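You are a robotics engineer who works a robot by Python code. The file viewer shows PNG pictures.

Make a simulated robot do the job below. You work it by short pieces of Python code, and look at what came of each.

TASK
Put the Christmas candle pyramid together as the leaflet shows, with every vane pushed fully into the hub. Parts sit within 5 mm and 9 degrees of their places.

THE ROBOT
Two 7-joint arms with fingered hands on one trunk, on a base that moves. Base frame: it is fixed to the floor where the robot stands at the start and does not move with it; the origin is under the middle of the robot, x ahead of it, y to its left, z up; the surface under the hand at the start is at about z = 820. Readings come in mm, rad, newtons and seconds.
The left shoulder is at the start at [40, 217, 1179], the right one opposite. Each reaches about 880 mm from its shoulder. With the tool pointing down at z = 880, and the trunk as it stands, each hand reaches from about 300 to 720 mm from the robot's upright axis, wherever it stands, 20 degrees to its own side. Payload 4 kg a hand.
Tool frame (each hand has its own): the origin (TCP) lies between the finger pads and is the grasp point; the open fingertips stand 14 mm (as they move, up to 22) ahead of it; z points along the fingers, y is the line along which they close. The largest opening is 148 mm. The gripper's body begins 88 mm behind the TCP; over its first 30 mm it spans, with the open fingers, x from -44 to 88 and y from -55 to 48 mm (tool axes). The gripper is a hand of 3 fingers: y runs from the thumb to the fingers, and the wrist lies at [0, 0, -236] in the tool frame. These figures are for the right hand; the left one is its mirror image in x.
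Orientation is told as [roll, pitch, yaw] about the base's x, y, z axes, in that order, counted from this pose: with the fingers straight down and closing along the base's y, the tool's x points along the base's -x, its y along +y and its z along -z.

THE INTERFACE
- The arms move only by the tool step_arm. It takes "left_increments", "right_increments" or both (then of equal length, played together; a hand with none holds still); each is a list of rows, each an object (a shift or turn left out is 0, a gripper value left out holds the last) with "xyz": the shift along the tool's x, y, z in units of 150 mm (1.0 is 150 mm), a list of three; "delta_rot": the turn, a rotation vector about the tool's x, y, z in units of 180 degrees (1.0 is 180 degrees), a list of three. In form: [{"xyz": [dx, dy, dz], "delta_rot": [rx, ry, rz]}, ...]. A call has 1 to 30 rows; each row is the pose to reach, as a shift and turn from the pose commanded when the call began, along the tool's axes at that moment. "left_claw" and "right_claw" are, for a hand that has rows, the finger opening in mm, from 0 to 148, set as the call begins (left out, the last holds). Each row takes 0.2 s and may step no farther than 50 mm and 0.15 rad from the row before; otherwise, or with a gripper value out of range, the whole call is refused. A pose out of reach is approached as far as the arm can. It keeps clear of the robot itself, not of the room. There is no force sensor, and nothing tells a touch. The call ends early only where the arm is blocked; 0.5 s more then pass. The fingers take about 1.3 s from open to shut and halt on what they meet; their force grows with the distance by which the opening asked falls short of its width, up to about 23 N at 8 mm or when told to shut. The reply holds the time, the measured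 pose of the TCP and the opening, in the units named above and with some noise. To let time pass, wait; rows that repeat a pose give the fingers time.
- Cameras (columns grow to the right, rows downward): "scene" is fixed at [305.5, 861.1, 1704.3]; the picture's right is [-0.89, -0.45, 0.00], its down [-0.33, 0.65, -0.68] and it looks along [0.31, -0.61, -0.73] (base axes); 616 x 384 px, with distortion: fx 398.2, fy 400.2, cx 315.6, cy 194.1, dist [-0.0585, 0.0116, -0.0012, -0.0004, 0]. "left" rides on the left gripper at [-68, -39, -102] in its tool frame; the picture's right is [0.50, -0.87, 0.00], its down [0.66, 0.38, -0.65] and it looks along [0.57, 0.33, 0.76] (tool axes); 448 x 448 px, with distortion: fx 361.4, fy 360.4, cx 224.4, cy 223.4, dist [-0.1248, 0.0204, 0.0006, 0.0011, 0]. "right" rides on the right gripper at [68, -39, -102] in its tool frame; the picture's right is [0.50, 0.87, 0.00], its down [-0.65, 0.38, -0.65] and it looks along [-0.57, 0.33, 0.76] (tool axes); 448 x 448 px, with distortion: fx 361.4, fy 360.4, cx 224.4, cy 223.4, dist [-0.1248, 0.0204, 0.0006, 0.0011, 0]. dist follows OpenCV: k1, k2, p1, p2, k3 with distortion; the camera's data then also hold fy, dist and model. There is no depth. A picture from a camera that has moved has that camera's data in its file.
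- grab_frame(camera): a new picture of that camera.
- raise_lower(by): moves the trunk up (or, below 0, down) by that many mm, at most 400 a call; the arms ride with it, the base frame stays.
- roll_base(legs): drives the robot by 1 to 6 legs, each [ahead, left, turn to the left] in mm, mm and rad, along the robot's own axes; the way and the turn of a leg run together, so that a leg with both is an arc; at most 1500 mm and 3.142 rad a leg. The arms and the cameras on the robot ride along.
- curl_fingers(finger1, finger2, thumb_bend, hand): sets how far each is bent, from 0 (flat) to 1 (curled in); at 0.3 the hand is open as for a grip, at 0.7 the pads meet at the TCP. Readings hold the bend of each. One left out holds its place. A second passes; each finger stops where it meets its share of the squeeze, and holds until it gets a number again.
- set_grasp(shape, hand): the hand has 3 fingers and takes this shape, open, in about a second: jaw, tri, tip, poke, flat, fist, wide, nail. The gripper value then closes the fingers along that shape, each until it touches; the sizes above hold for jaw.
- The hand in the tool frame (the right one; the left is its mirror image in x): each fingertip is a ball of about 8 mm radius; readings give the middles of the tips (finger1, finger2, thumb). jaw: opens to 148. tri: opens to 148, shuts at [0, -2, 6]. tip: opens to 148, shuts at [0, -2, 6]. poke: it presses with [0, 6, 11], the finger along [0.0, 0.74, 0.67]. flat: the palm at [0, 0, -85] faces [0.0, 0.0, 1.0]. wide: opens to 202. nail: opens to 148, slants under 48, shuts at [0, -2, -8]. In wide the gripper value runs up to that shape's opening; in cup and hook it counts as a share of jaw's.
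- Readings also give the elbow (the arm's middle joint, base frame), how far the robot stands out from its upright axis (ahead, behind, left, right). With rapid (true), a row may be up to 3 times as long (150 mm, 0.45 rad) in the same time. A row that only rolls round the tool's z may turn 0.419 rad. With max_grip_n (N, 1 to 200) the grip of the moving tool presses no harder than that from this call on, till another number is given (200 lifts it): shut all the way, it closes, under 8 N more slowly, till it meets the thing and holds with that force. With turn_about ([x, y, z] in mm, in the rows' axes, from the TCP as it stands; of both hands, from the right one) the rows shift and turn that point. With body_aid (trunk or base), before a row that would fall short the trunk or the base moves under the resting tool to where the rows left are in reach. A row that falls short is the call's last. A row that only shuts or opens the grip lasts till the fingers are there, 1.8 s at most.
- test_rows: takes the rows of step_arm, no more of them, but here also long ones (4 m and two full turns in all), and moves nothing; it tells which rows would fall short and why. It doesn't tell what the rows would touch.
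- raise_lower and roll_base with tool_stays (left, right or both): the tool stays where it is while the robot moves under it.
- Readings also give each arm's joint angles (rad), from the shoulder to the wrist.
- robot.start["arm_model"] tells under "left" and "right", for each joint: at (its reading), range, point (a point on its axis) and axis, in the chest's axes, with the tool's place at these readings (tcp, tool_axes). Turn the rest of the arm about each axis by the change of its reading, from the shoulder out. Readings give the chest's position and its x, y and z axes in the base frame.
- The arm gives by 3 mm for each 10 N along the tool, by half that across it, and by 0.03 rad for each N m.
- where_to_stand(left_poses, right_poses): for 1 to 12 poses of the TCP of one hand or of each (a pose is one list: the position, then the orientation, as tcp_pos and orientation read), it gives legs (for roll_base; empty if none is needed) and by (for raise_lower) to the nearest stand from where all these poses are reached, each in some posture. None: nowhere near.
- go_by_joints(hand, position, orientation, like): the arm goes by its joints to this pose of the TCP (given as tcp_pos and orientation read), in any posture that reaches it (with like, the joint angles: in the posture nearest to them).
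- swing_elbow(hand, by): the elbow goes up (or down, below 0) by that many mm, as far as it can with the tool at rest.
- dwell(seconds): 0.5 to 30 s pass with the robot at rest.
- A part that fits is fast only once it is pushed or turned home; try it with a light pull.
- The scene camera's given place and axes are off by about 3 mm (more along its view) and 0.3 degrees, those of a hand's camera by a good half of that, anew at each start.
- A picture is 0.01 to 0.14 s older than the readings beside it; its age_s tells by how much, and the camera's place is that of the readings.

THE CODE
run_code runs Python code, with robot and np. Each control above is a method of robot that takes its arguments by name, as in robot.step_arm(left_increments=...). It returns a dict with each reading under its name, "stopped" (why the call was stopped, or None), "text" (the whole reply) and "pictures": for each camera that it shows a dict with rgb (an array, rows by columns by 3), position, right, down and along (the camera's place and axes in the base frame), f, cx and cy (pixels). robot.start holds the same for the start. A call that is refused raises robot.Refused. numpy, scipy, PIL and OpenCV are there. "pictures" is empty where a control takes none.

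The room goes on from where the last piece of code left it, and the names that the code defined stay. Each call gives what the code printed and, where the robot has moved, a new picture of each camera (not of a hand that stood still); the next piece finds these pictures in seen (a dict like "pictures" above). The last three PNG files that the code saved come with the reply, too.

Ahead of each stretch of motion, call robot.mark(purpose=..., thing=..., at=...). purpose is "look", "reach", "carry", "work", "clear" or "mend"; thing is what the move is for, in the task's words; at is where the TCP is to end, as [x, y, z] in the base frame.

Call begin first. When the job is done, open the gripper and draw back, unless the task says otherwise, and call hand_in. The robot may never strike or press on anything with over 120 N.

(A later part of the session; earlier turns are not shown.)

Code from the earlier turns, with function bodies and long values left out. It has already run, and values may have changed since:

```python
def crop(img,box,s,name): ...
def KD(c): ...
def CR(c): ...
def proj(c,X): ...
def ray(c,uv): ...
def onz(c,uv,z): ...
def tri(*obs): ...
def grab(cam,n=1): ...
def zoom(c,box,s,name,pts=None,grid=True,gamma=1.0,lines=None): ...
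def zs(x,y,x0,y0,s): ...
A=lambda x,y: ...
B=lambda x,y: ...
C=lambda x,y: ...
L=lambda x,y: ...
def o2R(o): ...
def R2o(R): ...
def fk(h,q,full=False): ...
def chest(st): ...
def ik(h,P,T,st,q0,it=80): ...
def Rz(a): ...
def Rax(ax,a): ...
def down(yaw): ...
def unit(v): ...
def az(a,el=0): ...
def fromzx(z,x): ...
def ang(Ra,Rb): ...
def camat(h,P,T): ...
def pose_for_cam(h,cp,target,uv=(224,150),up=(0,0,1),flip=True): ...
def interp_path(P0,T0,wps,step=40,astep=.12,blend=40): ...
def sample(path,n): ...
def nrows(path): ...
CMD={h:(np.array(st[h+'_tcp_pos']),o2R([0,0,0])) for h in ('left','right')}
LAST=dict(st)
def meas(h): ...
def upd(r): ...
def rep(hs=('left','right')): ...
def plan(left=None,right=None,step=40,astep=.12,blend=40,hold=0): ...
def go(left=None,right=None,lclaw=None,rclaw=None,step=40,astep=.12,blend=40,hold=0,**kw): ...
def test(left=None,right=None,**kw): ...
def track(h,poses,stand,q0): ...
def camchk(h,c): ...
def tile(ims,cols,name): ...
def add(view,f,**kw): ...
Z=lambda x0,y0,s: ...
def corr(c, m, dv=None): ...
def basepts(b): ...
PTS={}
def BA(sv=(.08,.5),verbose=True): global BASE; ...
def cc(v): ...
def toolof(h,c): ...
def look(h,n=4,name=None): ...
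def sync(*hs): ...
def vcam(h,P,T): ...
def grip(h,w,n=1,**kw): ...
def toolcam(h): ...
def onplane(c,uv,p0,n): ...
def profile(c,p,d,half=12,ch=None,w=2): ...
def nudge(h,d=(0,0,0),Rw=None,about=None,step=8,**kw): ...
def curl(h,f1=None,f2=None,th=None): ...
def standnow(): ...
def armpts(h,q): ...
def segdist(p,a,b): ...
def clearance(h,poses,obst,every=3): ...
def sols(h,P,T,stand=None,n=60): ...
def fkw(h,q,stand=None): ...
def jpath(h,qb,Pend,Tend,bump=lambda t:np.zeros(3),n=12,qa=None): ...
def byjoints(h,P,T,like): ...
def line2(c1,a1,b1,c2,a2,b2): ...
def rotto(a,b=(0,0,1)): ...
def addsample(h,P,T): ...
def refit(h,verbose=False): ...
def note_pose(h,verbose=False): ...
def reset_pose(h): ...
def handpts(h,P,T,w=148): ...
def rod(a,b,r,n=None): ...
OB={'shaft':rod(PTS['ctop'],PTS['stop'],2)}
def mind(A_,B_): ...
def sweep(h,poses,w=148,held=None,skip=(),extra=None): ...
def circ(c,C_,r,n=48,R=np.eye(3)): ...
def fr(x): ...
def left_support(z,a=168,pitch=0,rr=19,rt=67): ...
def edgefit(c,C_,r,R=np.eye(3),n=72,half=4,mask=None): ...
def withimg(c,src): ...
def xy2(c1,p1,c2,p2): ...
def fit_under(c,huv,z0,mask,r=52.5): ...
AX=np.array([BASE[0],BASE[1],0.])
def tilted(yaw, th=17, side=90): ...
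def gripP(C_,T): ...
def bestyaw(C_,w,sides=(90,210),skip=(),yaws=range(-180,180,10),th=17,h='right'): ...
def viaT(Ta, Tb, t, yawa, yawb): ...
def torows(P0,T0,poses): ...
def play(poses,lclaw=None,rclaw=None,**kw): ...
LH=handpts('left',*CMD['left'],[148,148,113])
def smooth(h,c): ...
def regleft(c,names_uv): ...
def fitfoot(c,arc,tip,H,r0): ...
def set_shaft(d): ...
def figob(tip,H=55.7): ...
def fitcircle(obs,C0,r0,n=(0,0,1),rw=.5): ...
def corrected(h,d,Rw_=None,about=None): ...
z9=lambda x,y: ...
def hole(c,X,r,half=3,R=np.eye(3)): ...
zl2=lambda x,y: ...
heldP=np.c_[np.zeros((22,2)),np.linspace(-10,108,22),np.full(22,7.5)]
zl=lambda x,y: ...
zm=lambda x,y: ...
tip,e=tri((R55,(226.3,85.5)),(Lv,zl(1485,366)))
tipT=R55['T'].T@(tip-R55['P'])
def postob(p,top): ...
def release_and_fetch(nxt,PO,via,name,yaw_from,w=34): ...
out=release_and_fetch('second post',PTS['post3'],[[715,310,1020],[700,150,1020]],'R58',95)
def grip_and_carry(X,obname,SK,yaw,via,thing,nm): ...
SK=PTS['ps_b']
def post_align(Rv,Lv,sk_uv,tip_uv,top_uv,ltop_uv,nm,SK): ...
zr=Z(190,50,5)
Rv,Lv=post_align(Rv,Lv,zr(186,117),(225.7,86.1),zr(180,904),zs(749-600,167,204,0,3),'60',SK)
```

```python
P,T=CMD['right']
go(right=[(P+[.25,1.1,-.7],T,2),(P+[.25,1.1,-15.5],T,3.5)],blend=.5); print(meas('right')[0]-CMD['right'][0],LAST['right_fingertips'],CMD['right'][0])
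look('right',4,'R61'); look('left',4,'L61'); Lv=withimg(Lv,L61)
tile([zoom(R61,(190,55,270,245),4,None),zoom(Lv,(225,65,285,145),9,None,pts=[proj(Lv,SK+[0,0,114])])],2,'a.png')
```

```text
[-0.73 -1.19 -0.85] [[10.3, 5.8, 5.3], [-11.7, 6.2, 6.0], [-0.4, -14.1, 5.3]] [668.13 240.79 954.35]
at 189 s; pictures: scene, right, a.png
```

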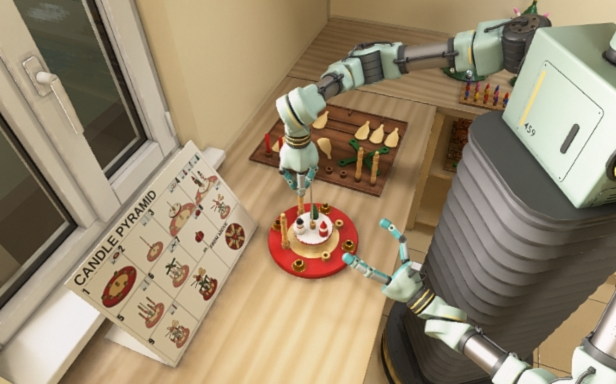

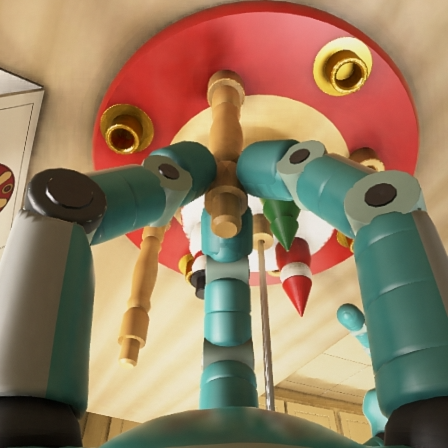

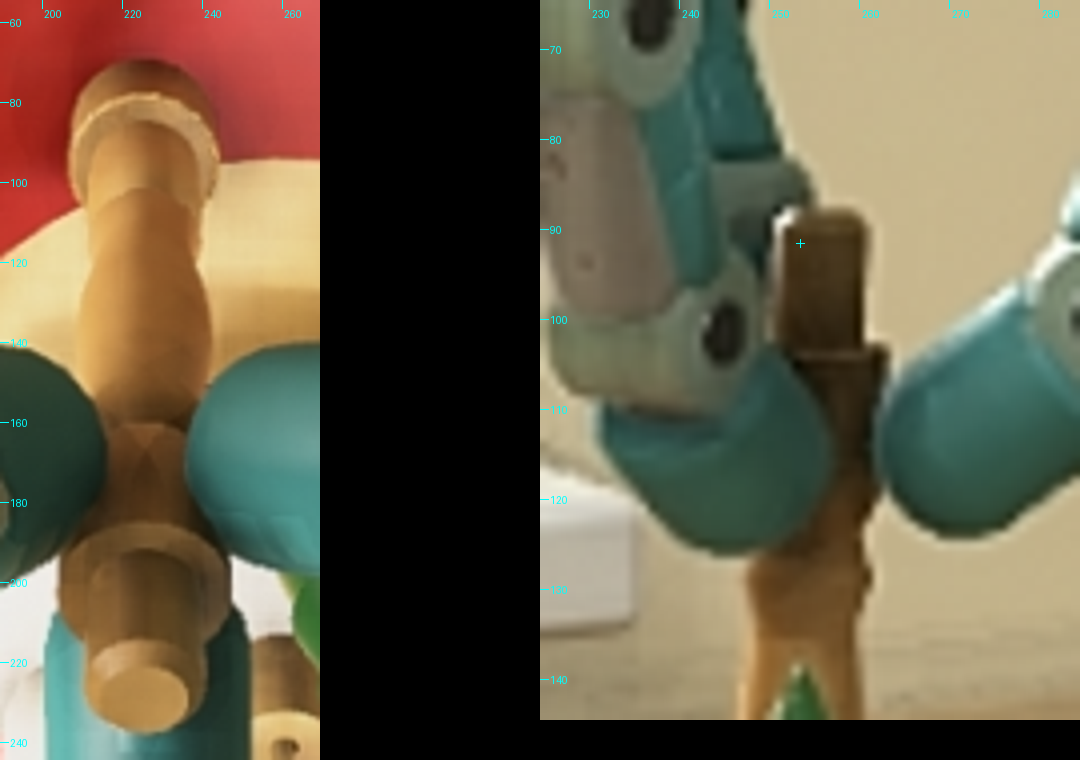

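```python
nudge('right',[0,1.6,-3.6],step=2.5); print(meas('right')[0]-CMD['right'][0])
OB['pb']=postob(PTS['ps_b'],968)
out=release_and_fetch('third post',PTS['post2'],[[660,160,1020]],'R62',95)
look('left',4,'L62'); Lv=withimg(cc('L32'),L62)
tile([zoom(R62,(150,40,330,240),4,None,pts=[proj(R62,out[1])]),zoom(Lv,(115,70,285,250),5,None,pts=[proj(Lv,PTS[k]+[0,0,113.5]) for k in('ps_c','ps_b')])],2,'a.png')
```

```text
[ 0.27  0.51 -1.25]
right width 33.3 [[21.5, 11.7, 6.6], [-20.3, 12.1, 5.8], [0.8, -24.2, 5.6]] [0.61, 0.61, 0.61] t 191.0
closest [('pb', (np.float64(7.6), 1)), ('shaft', (np.float64(8.3), 3)), ('post2', (np.float64(12.4), 12)), ('post1', (np.float64(26.9), 12)), ('tree', (np.float64(33.1), 0))] of 13
13 rows: every row is in reach
right fingertips at the last pose, as now bent (base frame): [[574.0, 10.0, 965.0], [571.0, 52.0, 965.0], [608.0, 34.0, 965.0]]
right cam-cmd [ 0.44 -1.43  0.43] [0.04 0.36 0.16] read-cmd [ 0.19 -1.58  1.2 ]
post top [583.93  32.83 955.  ] pred [584.51  32.48 954.46]
at 195 s; pictures: scene, right, a.png
```

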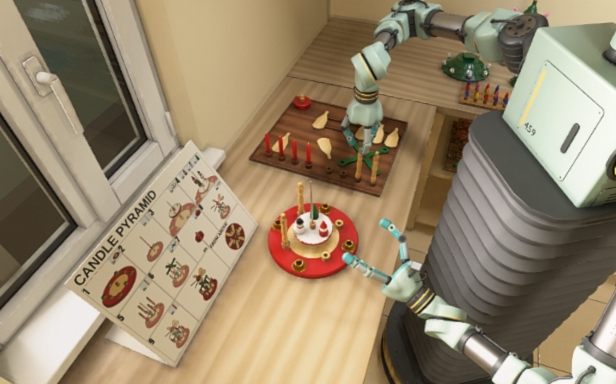

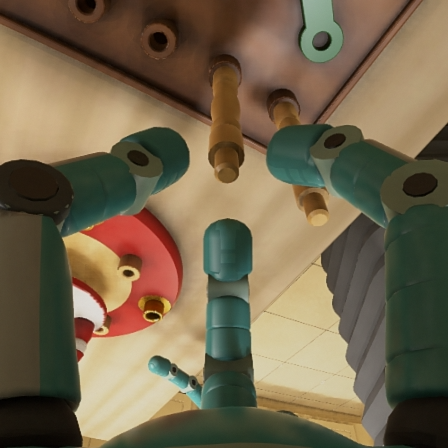

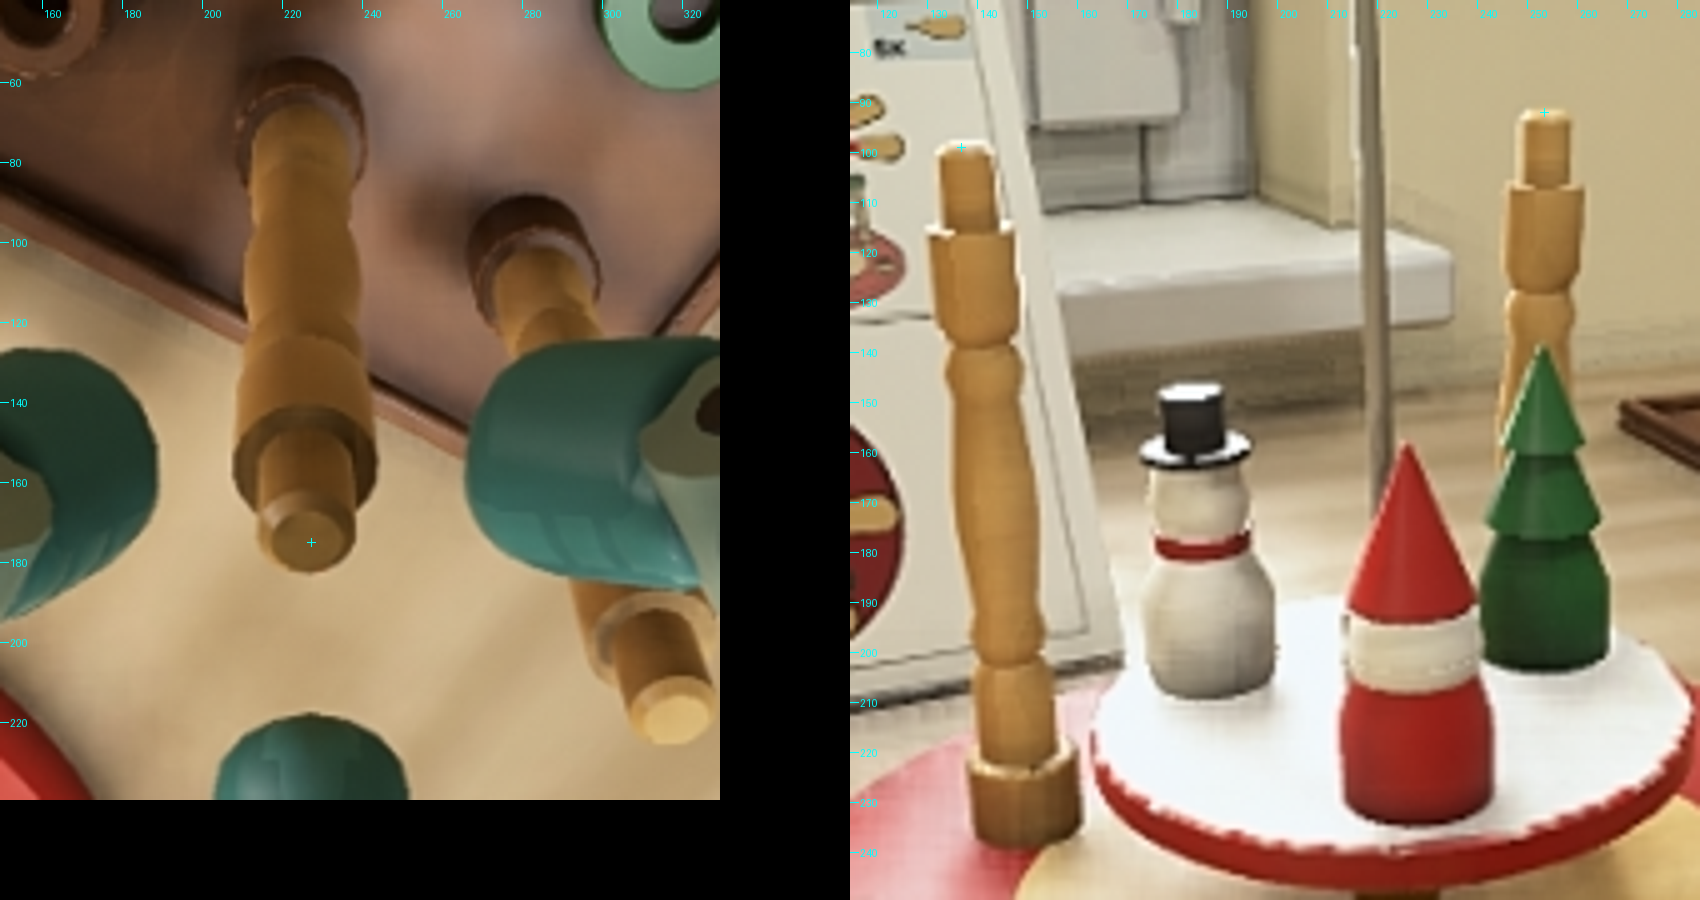

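```python
SK=PTS['ps_d']; Rv,Lv=grip_and_carry(out[1],'post2',SK,35,[[560,120,1008],[515,270,1005]],'third post','63')
```

```text
right width 12.2 [[11.8, 6.8, 5.3], [-11.7, 6.6, 5.0], [0.1, -10.5, 4.7]] [0.67, 0.67, 0.67] t 197.9
closest [('shaft', (np.float64(10.6), 17)), ('ps_d', (np.float64(15.0), 17)), ('disc', (np.float64(19.8), 17)), ('post1', (np.float64(23.0), 0)), ('santa', (np.float64(28.7), 13))] of 18
18 rows: every row is in reach
right fingertips at the last pose, as now bent (base frame): [[530.0, 339.0, 980.0], [551.0, 352.0, 980.0], [551.0, 331.0, 980.0]]
right tcp [544.  338.2 985.8] err [-0.32 -1.59 -0.19] rot err [ 0.19 -0.08 -0.16] w 11.8 q [1.321, 0.368, -1.433, 1.614, 1.988, -1.984, 0.36]
t 202.6 base [101.3, 77.9, 0.662] chest [104.1, 82.6, 1298.0]
right cam-cmd [-2.34  0.12  0.34] [ 0.26 -0.19 -0.07] read-cmd [-0.32 -1.59 -0.19]
left boxes 138 (158, 227)
at 203 s; pictures: scene, right, a.png
```

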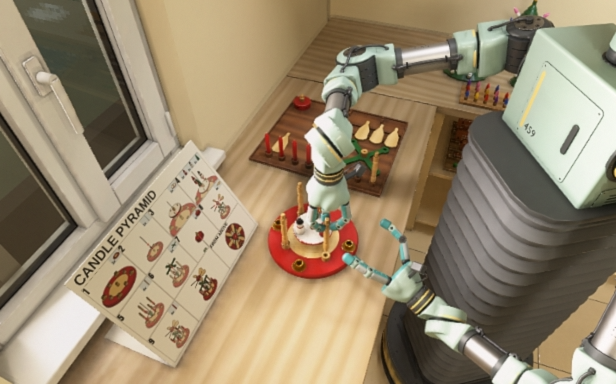

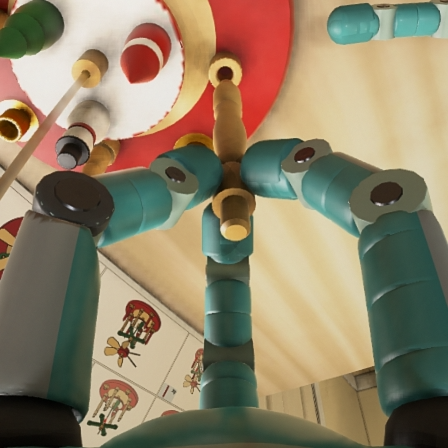

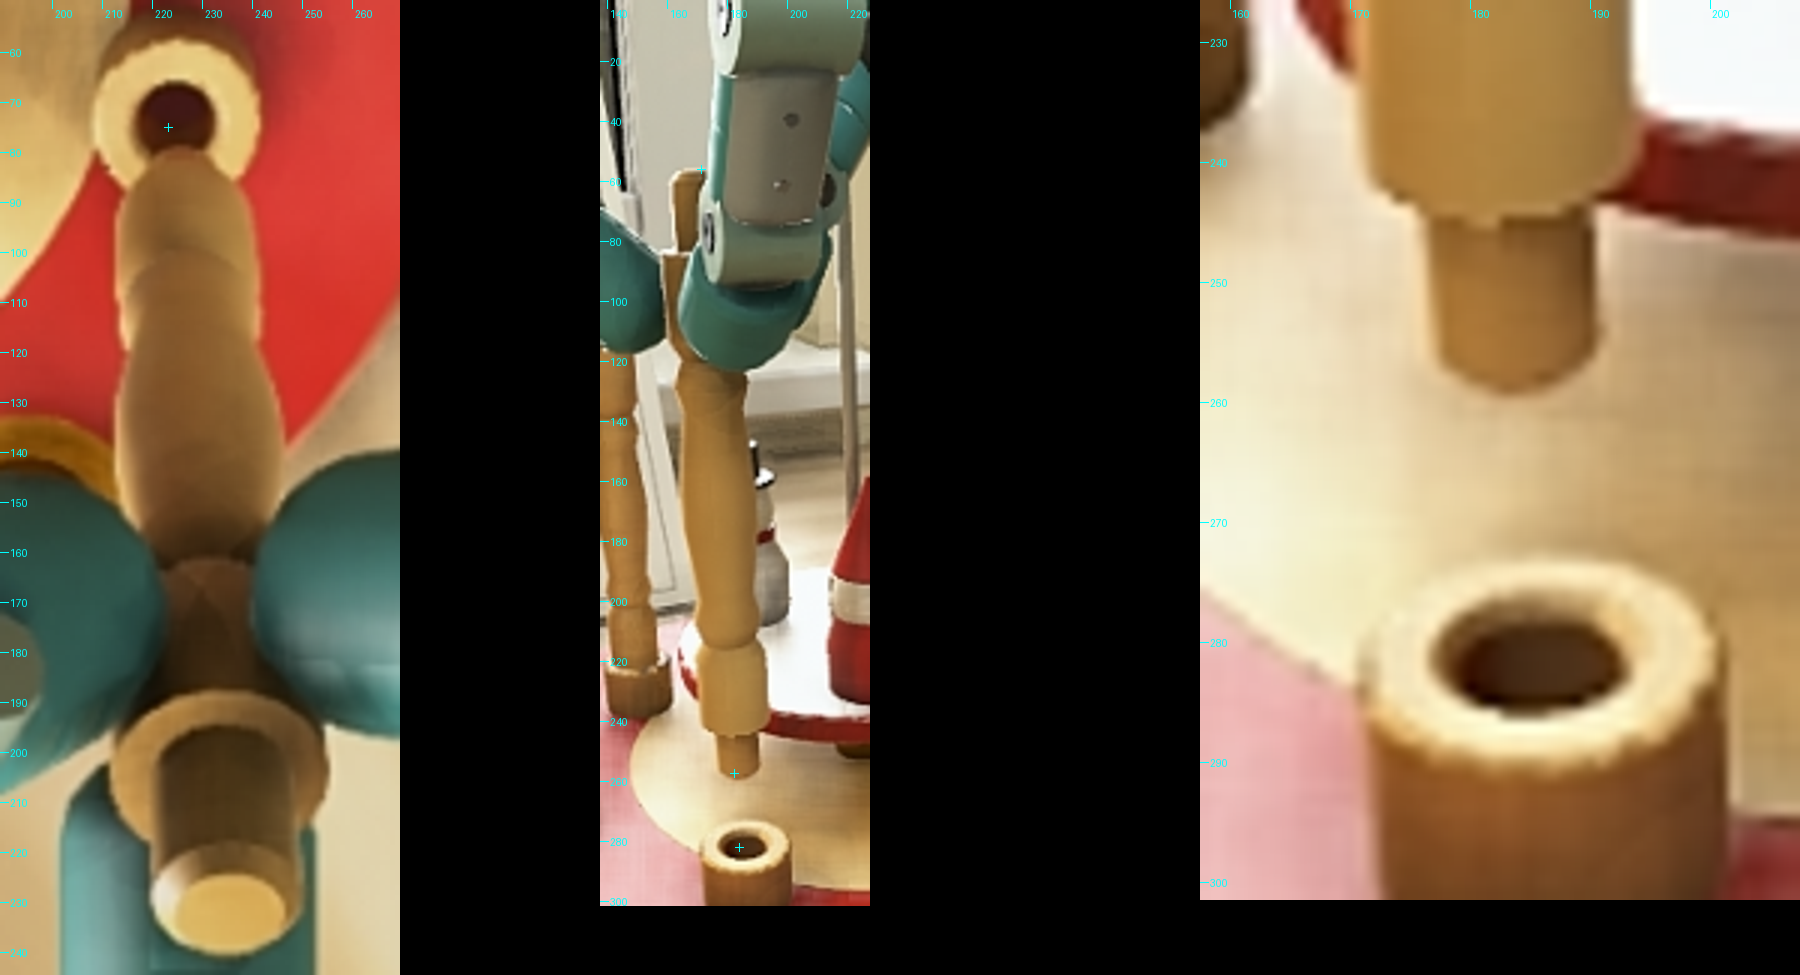

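```python
zl=lambda x,y:zs(x-1200,y,158,227,12)
print('stereo tip-sk',tri((Rv,(225.5,85.6)),(Lv,zl(1515,368)))[0]-tri((Rv,zr(177,119)),(Lv,zl(1536,655)))[0])
Rv,Lv=post_align(Rv,Lv,zr(177,119),(225.5,85.6),zr(230,911),zs(694-600,172,138,0,3),'64',SK)
```

```text
stereo tip-sk [-0.07  0.54 20.28]
gap 20.293138157594854 tip-sk [ 0.1   0.94 20.29] lean [-0.67  1.47 56.98]
[-0.15 -2.23 -1.57]
[ 1.27 -0.06 -0.58]
at 204 s; pictures: scene, right, a.png
```

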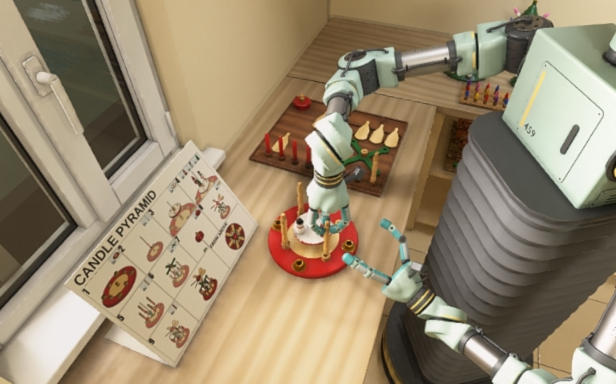

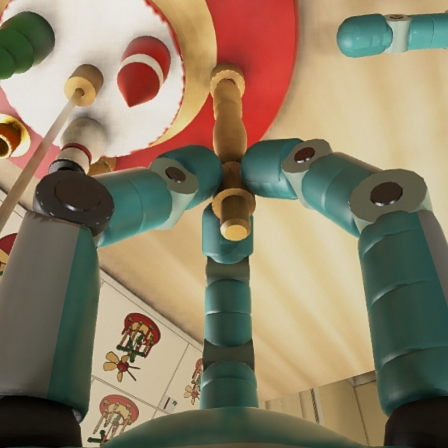

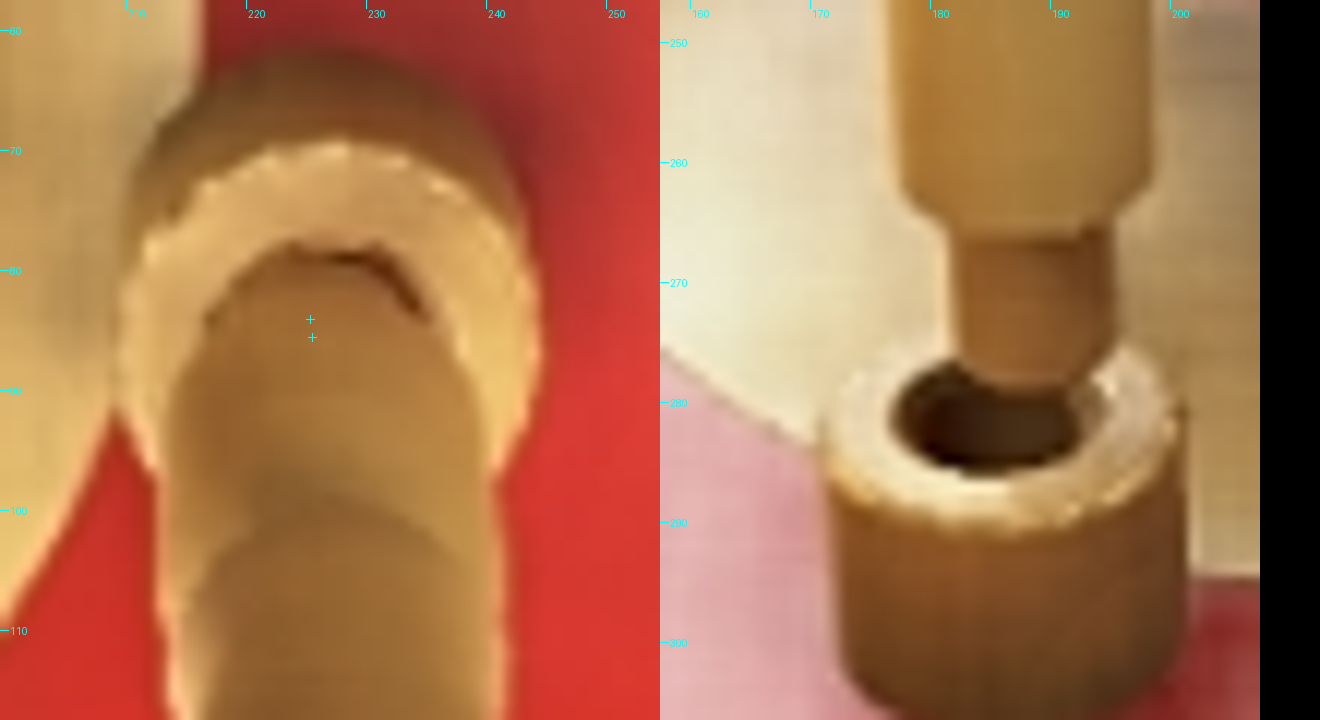

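```python
P,T=CMD['right']
go(right=[(P+[-.15,1.4,-.5],T,2),(P+[-.15,1.4,-17.5],T,3.5)],blend=.5); print(meas('right')[0]-CMD['right'][0],LAST['right_fingertips'],CMD['right'][0])
look('right',4,'R65'); look('left',4,'L65'); Lv=withimg(Lv,L65)
tile([zoom(R65,(190,55,270,245),4,None),zoom(Lv,(145,100,225,305),4,None,pts=[proj(Lv,SK+[0,0,113.5]),proj(Lv,SK)])],2,'a.png')
```

```text
[ 0.3   0.47 -0.97] [[11.8, 6.8, 5.3], [-12.3, 6.8, 5.3], [0.1, -10.5, 4.7]] [545.3  337.33 950.67]
at 206 s; pictures: scene, right, a.png
```

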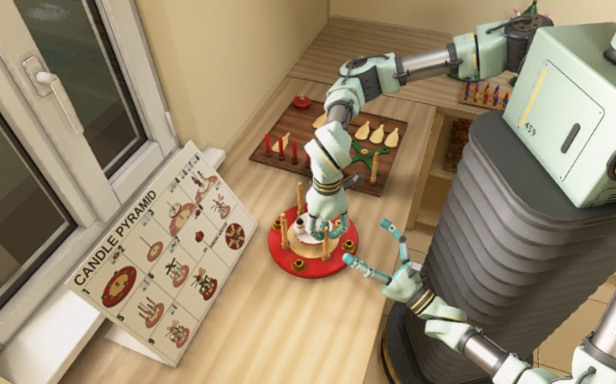

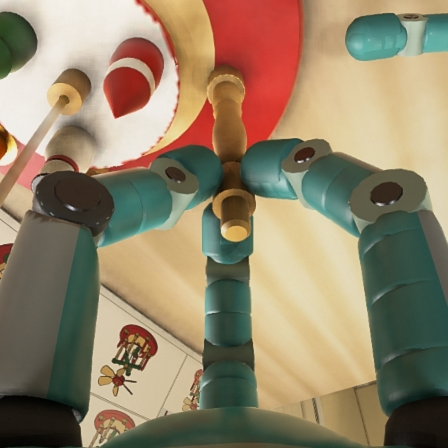

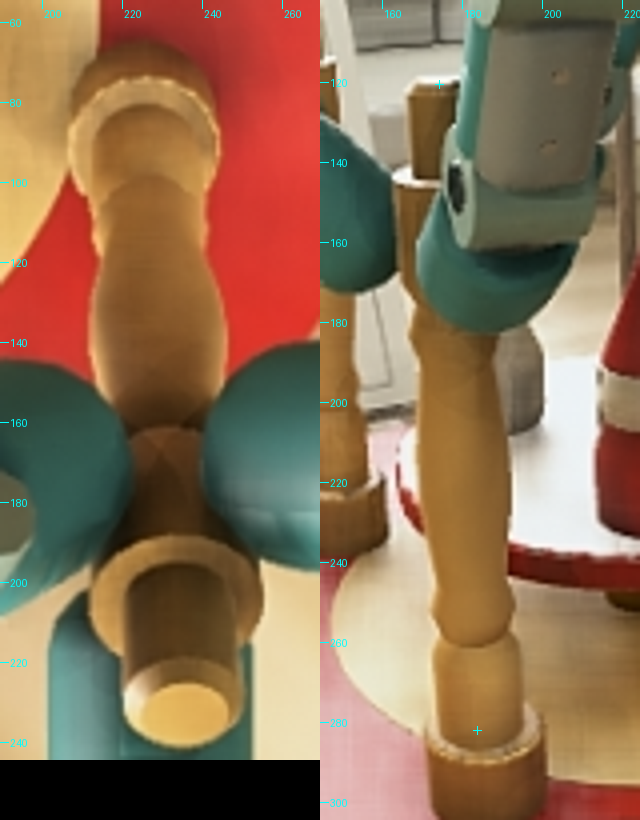

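```python
nudge('right',[0,0,-.7],step=2)
OB['pd']=postob(PTS['ps_d'],968)
out=release_and_fetch('fourth post',PTS['post1'],[[510,285,1030],[525,150,1025]],'R66',35)
look('left',4,'L66'); Lv=withimg(cc('L32'),L66)
tile([zoom(R66,(150,40,330,240),3,None,pts=[proj(R66,out[1])]),zoom(Lv,(115,70,285,310),3,None,pts=[proj(Lv,PTS[k]+[0,0,113.5]) for k in('ps_c','ps_b','ps_d')])],2,'a.png')
```

```text
right width 35.1 [[21.9, 11.8, 6.2], [-21.1, 11.8, 5.4], [-0.4, -23.7, 5.2]] [0.61, 0.61, 0.6] t 207.5
closest [('shaft', (np.float64(5.1), 2)), ('pd', (np.float64(7.5), 1)), ('post1', (np.float64(12.2), 16)), ('santa', (np.float64(22.4), 0)), ('left', (np.float64(50.9), 5))] of 17
17 rows: every row is in reach
right fingertips at the last pose, as now bent (base frame): [[528.0, 6.0, 965.0], [524.0, 48.0, 965.0], [562.0, 30.0, 966.0]]
right cam-cmd [ 0.35 -0.06  0.79] [ 0.06  0.16 -0.17] read-cmd [-1.02 -0.38 -0.1 ]
post top [538.35  28.47 955.  ] pred [537.82  27.98 954.81]
at 212 s; pictures: scene, right, a.png
```

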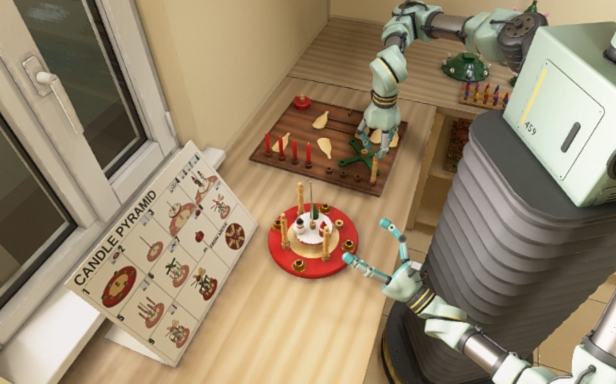

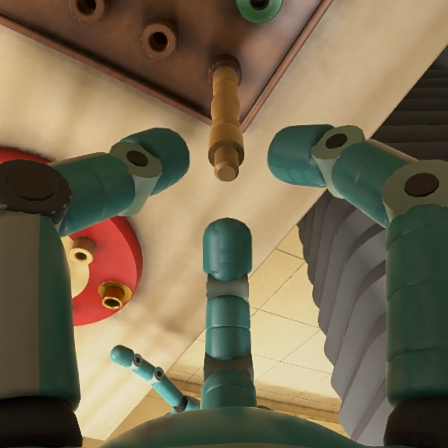

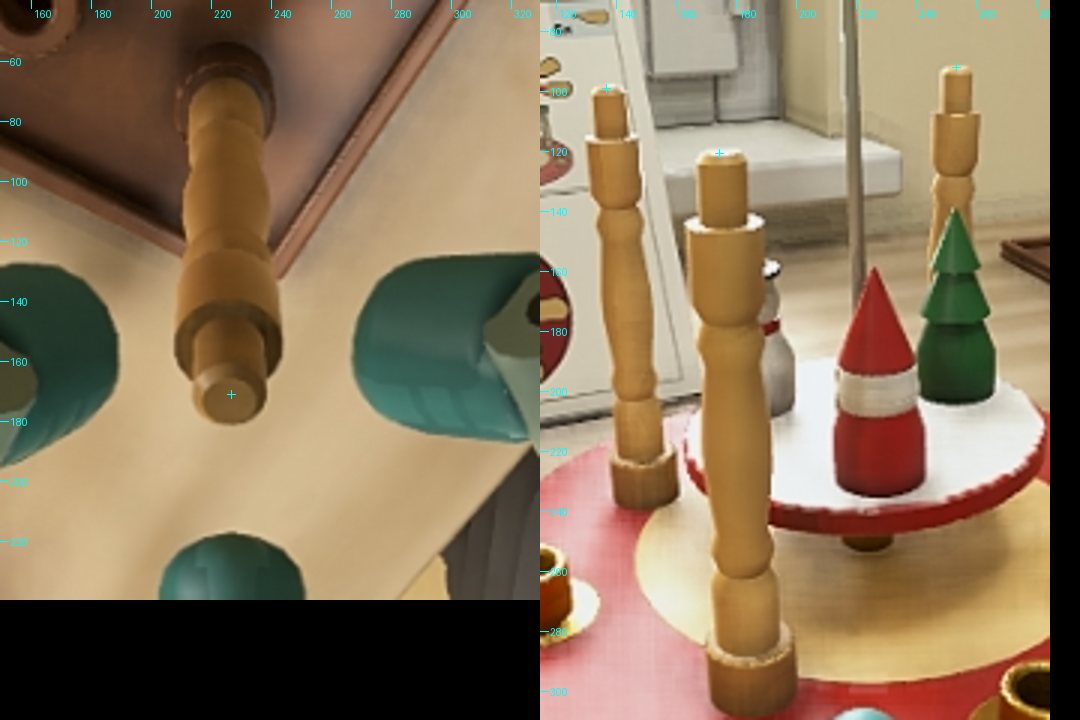

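```python
SK=PTS['ps_a']; Rv,Lv=grip_and_carry(np.array([538,28.3,955]),'post1',SK,82,[[542,110,1008]],'fourth post','67')
```

```text
right width 14.1 [[10.8, 6.8, 5.2], [-11.9, 6.1, 4.8], [-0.1, -14.1, 4.9]] [0.67, 0.68, 0.66] t 215.4
closest [('ps_a', (np.float64(15.0), 12)), ('disc', (np.float64(19.6), 12)), ('shaft', (np.float64(40.8), 12)), ('santa', (np.float64(47.1), 12)), ('tree', (np.float64(47.1), 12))] of 13
13 rows: every row is in reach
right fingertips at the last pose, as now bent (base frame): [[548.0, 219.0, 980.0], [553.0, 242.0, 980.0], [571.0, 228.0, 980.0]]
right tcp [558.1 232.8 985.9] err [ 0.97  2.65 -0.09] rot err [-0.09 -0.22  0.16] w 14.1 q [1.187, 0.641, -1.292, 1.939, 2.025, -2.129, -0.37]
t 218.9 base [101.3, 77.9, 0.662] chest [104.7, 82.7, 1298.5]
right cam-cmd [0.11 2.65 0.52] [ 0.08 -0.17  0.11] read-cmd [ 0.97  2.65 -0.09]
left boxes 266 (286, 194)
at 219 s; pictures: scene, right, a.png
```

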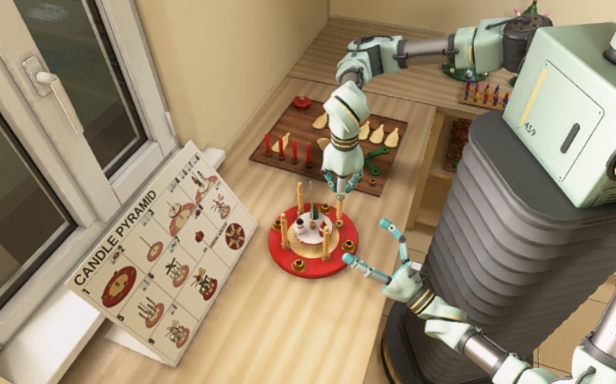

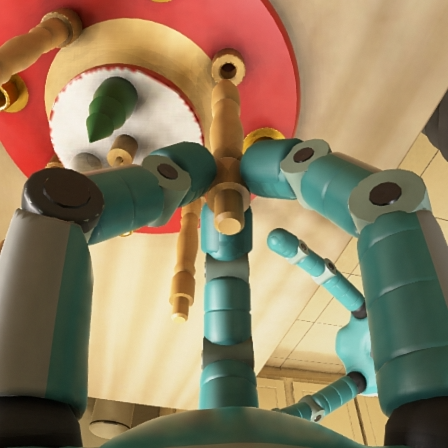

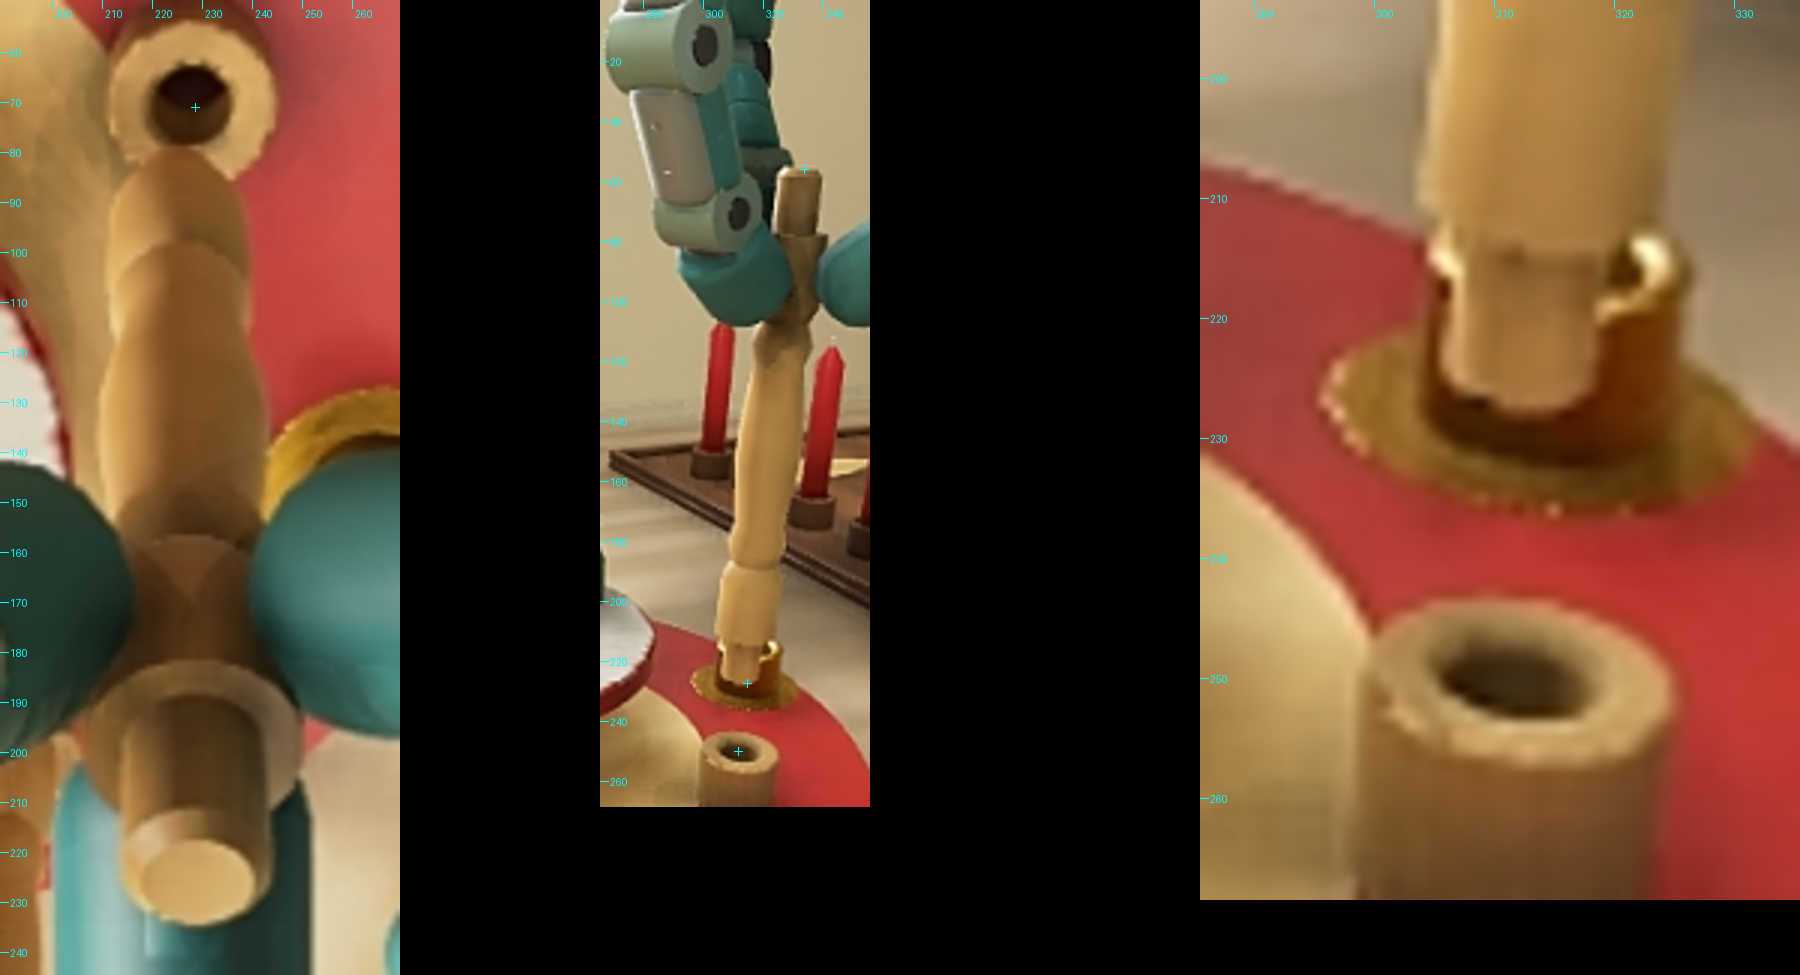

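```python
def curerr(h,c): return .5*(c['P']+meas(h)[0])-CMD[h][0]
zl=lambda x,y:zs(x-1200,y,286,194,12)
tip=tri((Rv,(224,85.3)),(Lv,zl(1521,389)))[0]; sk=tri((Rv,zr(192,102)),(Lv,zl(1517,679)))[0]
top=onplane(Rv,zr(198,881),Rv['P']+Rv['T']@[0,0,-16],Rv['T'][:,2]); tp2=onplane(Rv,(224,85.3),Rv['P']+Rv['T']@[0,0,112],Rv['T'][:,2])
e=curerr('right',Rv); print(tip-sk,unit(top-tp2)*57,e)
P1,T1=corrected('right',[*((sk-tip)+.6*e)[:2],0],rotto(top-tp2),tip); gap=tip[2]-sk[2]
go(right=[(P1+[0,0,-8],T1,7),(P1+[0,0,-gap+2.5],T1,5)],blend=2); print(meas('right')[0]-CMD['right'][0])
look('right',6,'R68'); look('left',6,'L68')
tile([zoom(R68,(200,58,255,118),12,None,pts=[(224,83.8)]),zoom(L68,(286,214,336,274),12,None)],2,'a.png')
```

```text
[ 1.12  2.54 22.62] [-0.88  0.   56.99] [0.53 2.53 0.22]
[ 0.34 -0.23 -1.17]
at 221 s; pictures: scene, right, a.png
```

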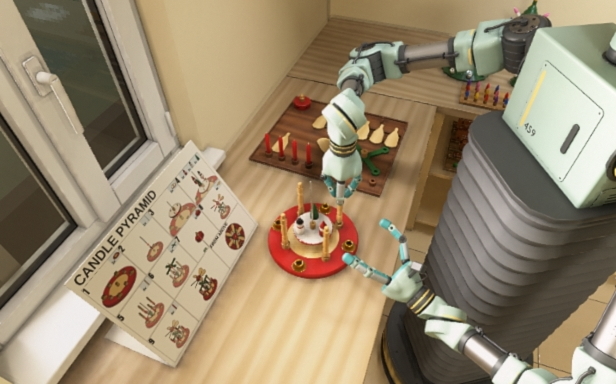

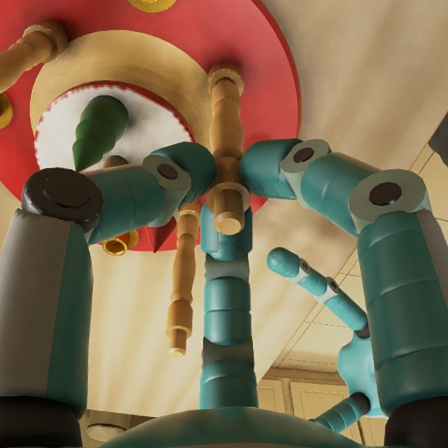

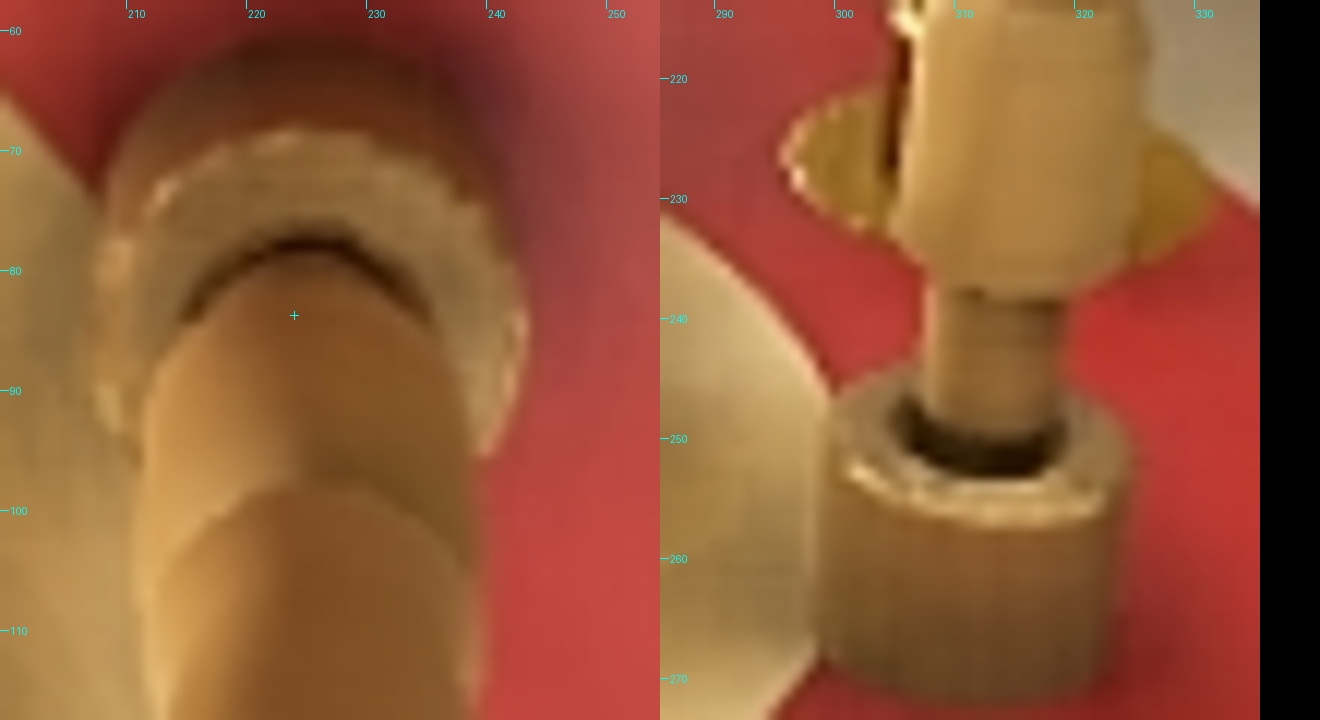

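```python
import inspect
print(CMD['right'][0], CMD['left'][0])
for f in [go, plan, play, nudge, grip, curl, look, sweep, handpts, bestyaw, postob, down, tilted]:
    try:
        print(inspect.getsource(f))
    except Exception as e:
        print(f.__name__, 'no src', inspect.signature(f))
print(list(OB.keys()))
print({k:np.round(v,1) for k,v in PTS.items()})
```

```text
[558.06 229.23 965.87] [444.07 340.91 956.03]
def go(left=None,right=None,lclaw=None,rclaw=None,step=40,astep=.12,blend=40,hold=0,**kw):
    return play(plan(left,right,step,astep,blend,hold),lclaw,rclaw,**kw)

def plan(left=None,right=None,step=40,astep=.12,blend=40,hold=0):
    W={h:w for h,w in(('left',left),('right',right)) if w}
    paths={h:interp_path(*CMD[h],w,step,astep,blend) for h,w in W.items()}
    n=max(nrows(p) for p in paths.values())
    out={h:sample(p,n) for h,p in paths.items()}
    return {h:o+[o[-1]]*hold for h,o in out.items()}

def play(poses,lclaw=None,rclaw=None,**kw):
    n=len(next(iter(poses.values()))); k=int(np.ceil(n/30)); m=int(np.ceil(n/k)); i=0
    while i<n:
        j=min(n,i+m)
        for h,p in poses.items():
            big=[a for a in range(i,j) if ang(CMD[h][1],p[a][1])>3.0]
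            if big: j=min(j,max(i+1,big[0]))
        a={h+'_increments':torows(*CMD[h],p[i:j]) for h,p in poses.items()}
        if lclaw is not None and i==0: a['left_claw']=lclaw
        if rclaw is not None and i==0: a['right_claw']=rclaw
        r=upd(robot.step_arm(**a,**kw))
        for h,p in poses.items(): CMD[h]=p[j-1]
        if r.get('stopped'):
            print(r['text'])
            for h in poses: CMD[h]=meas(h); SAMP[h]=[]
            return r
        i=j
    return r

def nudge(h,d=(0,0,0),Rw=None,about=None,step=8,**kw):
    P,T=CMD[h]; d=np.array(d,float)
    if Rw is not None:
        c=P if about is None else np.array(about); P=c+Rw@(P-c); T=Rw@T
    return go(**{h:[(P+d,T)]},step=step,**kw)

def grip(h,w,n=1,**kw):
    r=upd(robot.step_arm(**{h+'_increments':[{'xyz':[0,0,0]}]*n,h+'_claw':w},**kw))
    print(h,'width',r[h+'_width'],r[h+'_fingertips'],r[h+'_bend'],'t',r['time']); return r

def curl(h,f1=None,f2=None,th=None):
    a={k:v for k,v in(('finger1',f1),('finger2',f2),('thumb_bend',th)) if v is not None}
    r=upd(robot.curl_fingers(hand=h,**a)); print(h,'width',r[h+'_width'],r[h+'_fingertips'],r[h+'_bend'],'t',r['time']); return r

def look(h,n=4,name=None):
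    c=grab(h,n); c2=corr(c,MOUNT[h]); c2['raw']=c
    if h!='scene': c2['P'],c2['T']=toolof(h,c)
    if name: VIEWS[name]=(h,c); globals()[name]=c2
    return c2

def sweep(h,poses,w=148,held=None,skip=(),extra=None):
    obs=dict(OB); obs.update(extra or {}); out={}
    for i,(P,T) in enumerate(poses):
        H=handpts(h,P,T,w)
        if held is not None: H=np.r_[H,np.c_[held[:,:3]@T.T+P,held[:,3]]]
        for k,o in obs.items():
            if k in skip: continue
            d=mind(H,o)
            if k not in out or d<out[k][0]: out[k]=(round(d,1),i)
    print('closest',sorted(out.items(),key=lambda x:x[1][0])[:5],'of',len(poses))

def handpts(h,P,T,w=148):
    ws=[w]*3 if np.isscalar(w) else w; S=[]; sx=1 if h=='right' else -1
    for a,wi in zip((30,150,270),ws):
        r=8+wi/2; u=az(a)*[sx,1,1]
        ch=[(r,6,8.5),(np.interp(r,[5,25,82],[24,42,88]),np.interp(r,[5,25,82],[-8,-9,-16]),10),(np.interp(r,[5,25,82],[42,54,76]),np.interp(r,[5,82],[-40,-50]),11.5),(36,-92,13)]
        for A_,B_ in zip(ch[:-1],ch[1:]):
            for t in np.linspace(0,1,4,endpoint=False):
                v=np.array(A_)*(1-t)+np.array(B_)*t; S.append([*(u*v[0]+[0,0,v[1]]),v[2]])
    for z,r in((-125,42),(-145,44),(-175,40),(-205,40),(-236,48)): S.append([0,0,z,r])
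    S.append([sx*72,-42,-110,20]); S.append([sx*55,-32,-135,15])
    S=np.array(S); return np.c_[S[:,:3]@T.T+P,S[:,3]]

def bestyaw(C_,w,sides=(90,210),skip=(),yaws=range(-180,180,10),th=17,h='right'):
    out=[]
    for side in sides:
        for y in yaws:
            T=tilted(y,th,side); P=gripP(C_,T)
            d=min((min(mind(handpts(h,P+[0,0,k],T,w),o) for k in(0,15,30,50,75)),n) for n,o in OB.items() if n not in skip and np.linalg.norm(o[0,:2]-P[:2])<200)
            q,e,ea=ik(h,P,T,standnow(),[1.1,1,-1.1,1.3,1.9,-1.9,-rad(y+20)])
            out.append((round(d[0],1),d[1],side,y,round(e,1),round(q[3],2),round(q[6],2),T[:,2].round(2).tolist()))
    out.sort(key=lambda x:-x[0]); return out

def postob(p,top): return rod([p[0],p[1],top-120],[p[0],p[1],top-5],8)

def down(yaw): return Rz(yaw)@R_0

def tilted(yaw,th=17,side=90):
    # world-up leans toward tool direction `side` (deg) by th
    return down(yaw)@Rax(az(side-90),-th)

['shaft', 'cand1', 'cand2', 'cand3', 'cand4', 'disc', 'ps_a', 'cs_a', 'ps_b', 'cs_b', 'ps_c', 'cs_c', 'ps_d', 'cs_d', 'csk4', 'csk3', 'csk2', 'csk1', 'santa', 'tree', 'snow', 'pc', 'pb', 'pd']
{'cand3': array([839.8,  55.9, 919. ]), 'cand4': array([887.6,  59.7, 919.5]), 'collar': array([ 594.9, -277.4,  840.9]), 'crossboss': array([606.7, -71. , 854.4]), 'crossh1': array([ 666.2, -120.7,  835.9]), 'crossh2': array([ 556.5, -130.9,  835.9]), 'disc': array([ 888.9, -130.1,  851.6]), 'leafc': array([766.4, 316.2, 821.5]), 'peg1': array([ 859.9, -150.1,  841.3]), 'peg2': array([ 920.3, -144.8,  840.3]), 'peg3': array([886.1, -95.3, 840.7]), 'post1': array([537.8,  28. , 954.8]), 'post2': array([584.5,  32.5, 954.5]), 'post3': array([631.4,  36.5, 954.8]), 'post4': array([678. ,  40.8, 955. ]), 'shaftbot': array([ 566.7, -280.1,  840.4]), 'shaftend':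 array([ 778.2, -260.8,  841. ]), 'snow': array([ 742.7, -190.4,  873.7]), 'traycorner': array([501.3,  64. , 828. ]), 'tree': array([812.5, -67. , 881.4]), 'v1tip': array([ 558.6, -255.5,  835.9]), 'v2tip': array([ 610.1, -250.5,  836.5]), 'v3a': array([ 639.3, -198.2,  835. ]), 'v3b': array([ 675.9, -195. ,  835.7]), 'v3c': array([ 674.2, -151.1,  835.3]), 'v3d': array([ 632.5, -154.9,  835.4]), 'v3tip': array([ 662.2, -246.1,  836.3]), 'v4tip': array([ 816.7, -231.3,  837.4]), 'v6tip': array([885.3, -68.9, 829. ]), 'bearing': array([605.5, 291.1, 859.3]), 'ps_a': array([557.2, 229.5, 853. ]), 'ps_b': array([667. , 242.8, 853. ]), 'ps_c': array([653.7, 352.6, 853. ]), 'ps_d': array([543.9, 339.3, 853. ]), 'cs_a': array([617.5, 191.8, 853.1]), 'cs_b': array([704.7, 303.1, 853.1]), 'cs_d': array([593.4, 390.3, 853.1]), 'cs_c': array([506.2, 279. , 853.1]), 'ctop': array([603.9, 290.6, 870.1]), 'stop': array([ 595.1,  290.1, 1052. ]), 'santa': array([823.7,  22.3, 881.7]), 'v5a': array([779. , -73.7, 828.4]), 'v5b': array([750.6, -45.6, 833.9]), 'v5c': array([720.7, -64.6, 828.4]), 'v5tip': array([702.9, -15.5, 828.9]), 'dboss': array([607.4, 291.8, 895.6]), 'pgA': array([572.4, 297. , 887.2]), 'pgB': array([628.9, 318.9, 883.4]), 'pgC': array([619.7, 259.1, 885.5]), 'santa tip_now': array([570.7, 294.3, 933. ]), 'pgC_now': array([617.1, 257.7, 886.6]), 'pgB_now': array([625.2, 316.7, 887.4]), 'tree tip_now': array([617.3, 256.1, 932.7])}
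at 221 s; pictures: none, as the robot has not moved
```

```python
P,T=CMD['right']
robot.mark(purpose='carry',thing='post',at=(P+[0,.4,-17]).tolist())
r=go(right=[(P+[0,.4,-.5],T,2),(P+[0,.4,-17],T,3.5)],blend=.5)
print(meas('right')[0],CMD['right'][0],r['right_width'])
cl=withimg(cc('L32'),look('left',3))
SK=PTS['ps_a']
pts=[SK+[0,0,113.5],SK,SK+[0,0,100.5]]
u=proj(cl,SK+[0,0,60])
print(u)
zoom(cl,(max(0,int(u[0])-110),40,min(448,int(u[0])+110),400),3,'a.png',pts=pts)
```

```text
[557.8 229.1 950.4] [558.06 229.63 948.87] 14.1
[320.15 181.52]
Traceback (most recent call last):
  File "code97", line 10, in <module>
    zoom(cl,(max(0,int(u[0])-110),40,min(448,int(u[0])+110),400),3,'a.png',pts=pts)
    ~~~~^^^^^^^^^^^^^^^^^^^^^^^^^^^^^^^^^^^^^^^^^^^^^^^^^^^^^^^^^^^^^^^^^^^^^^^^^^^
  File "code2", line 55, in zoom
    a,b=f(*p); d.line([a-4,b,a+4,b],fill=(0,255,255)); d.line([a,b-4,a,b+4],fill=(0,255,255))
        ~^^^^
TypeError: zoom.<locals>.<lambda>() takes 2 positional arguments but 3 were given
at 222 s; pictures: scene, right
```

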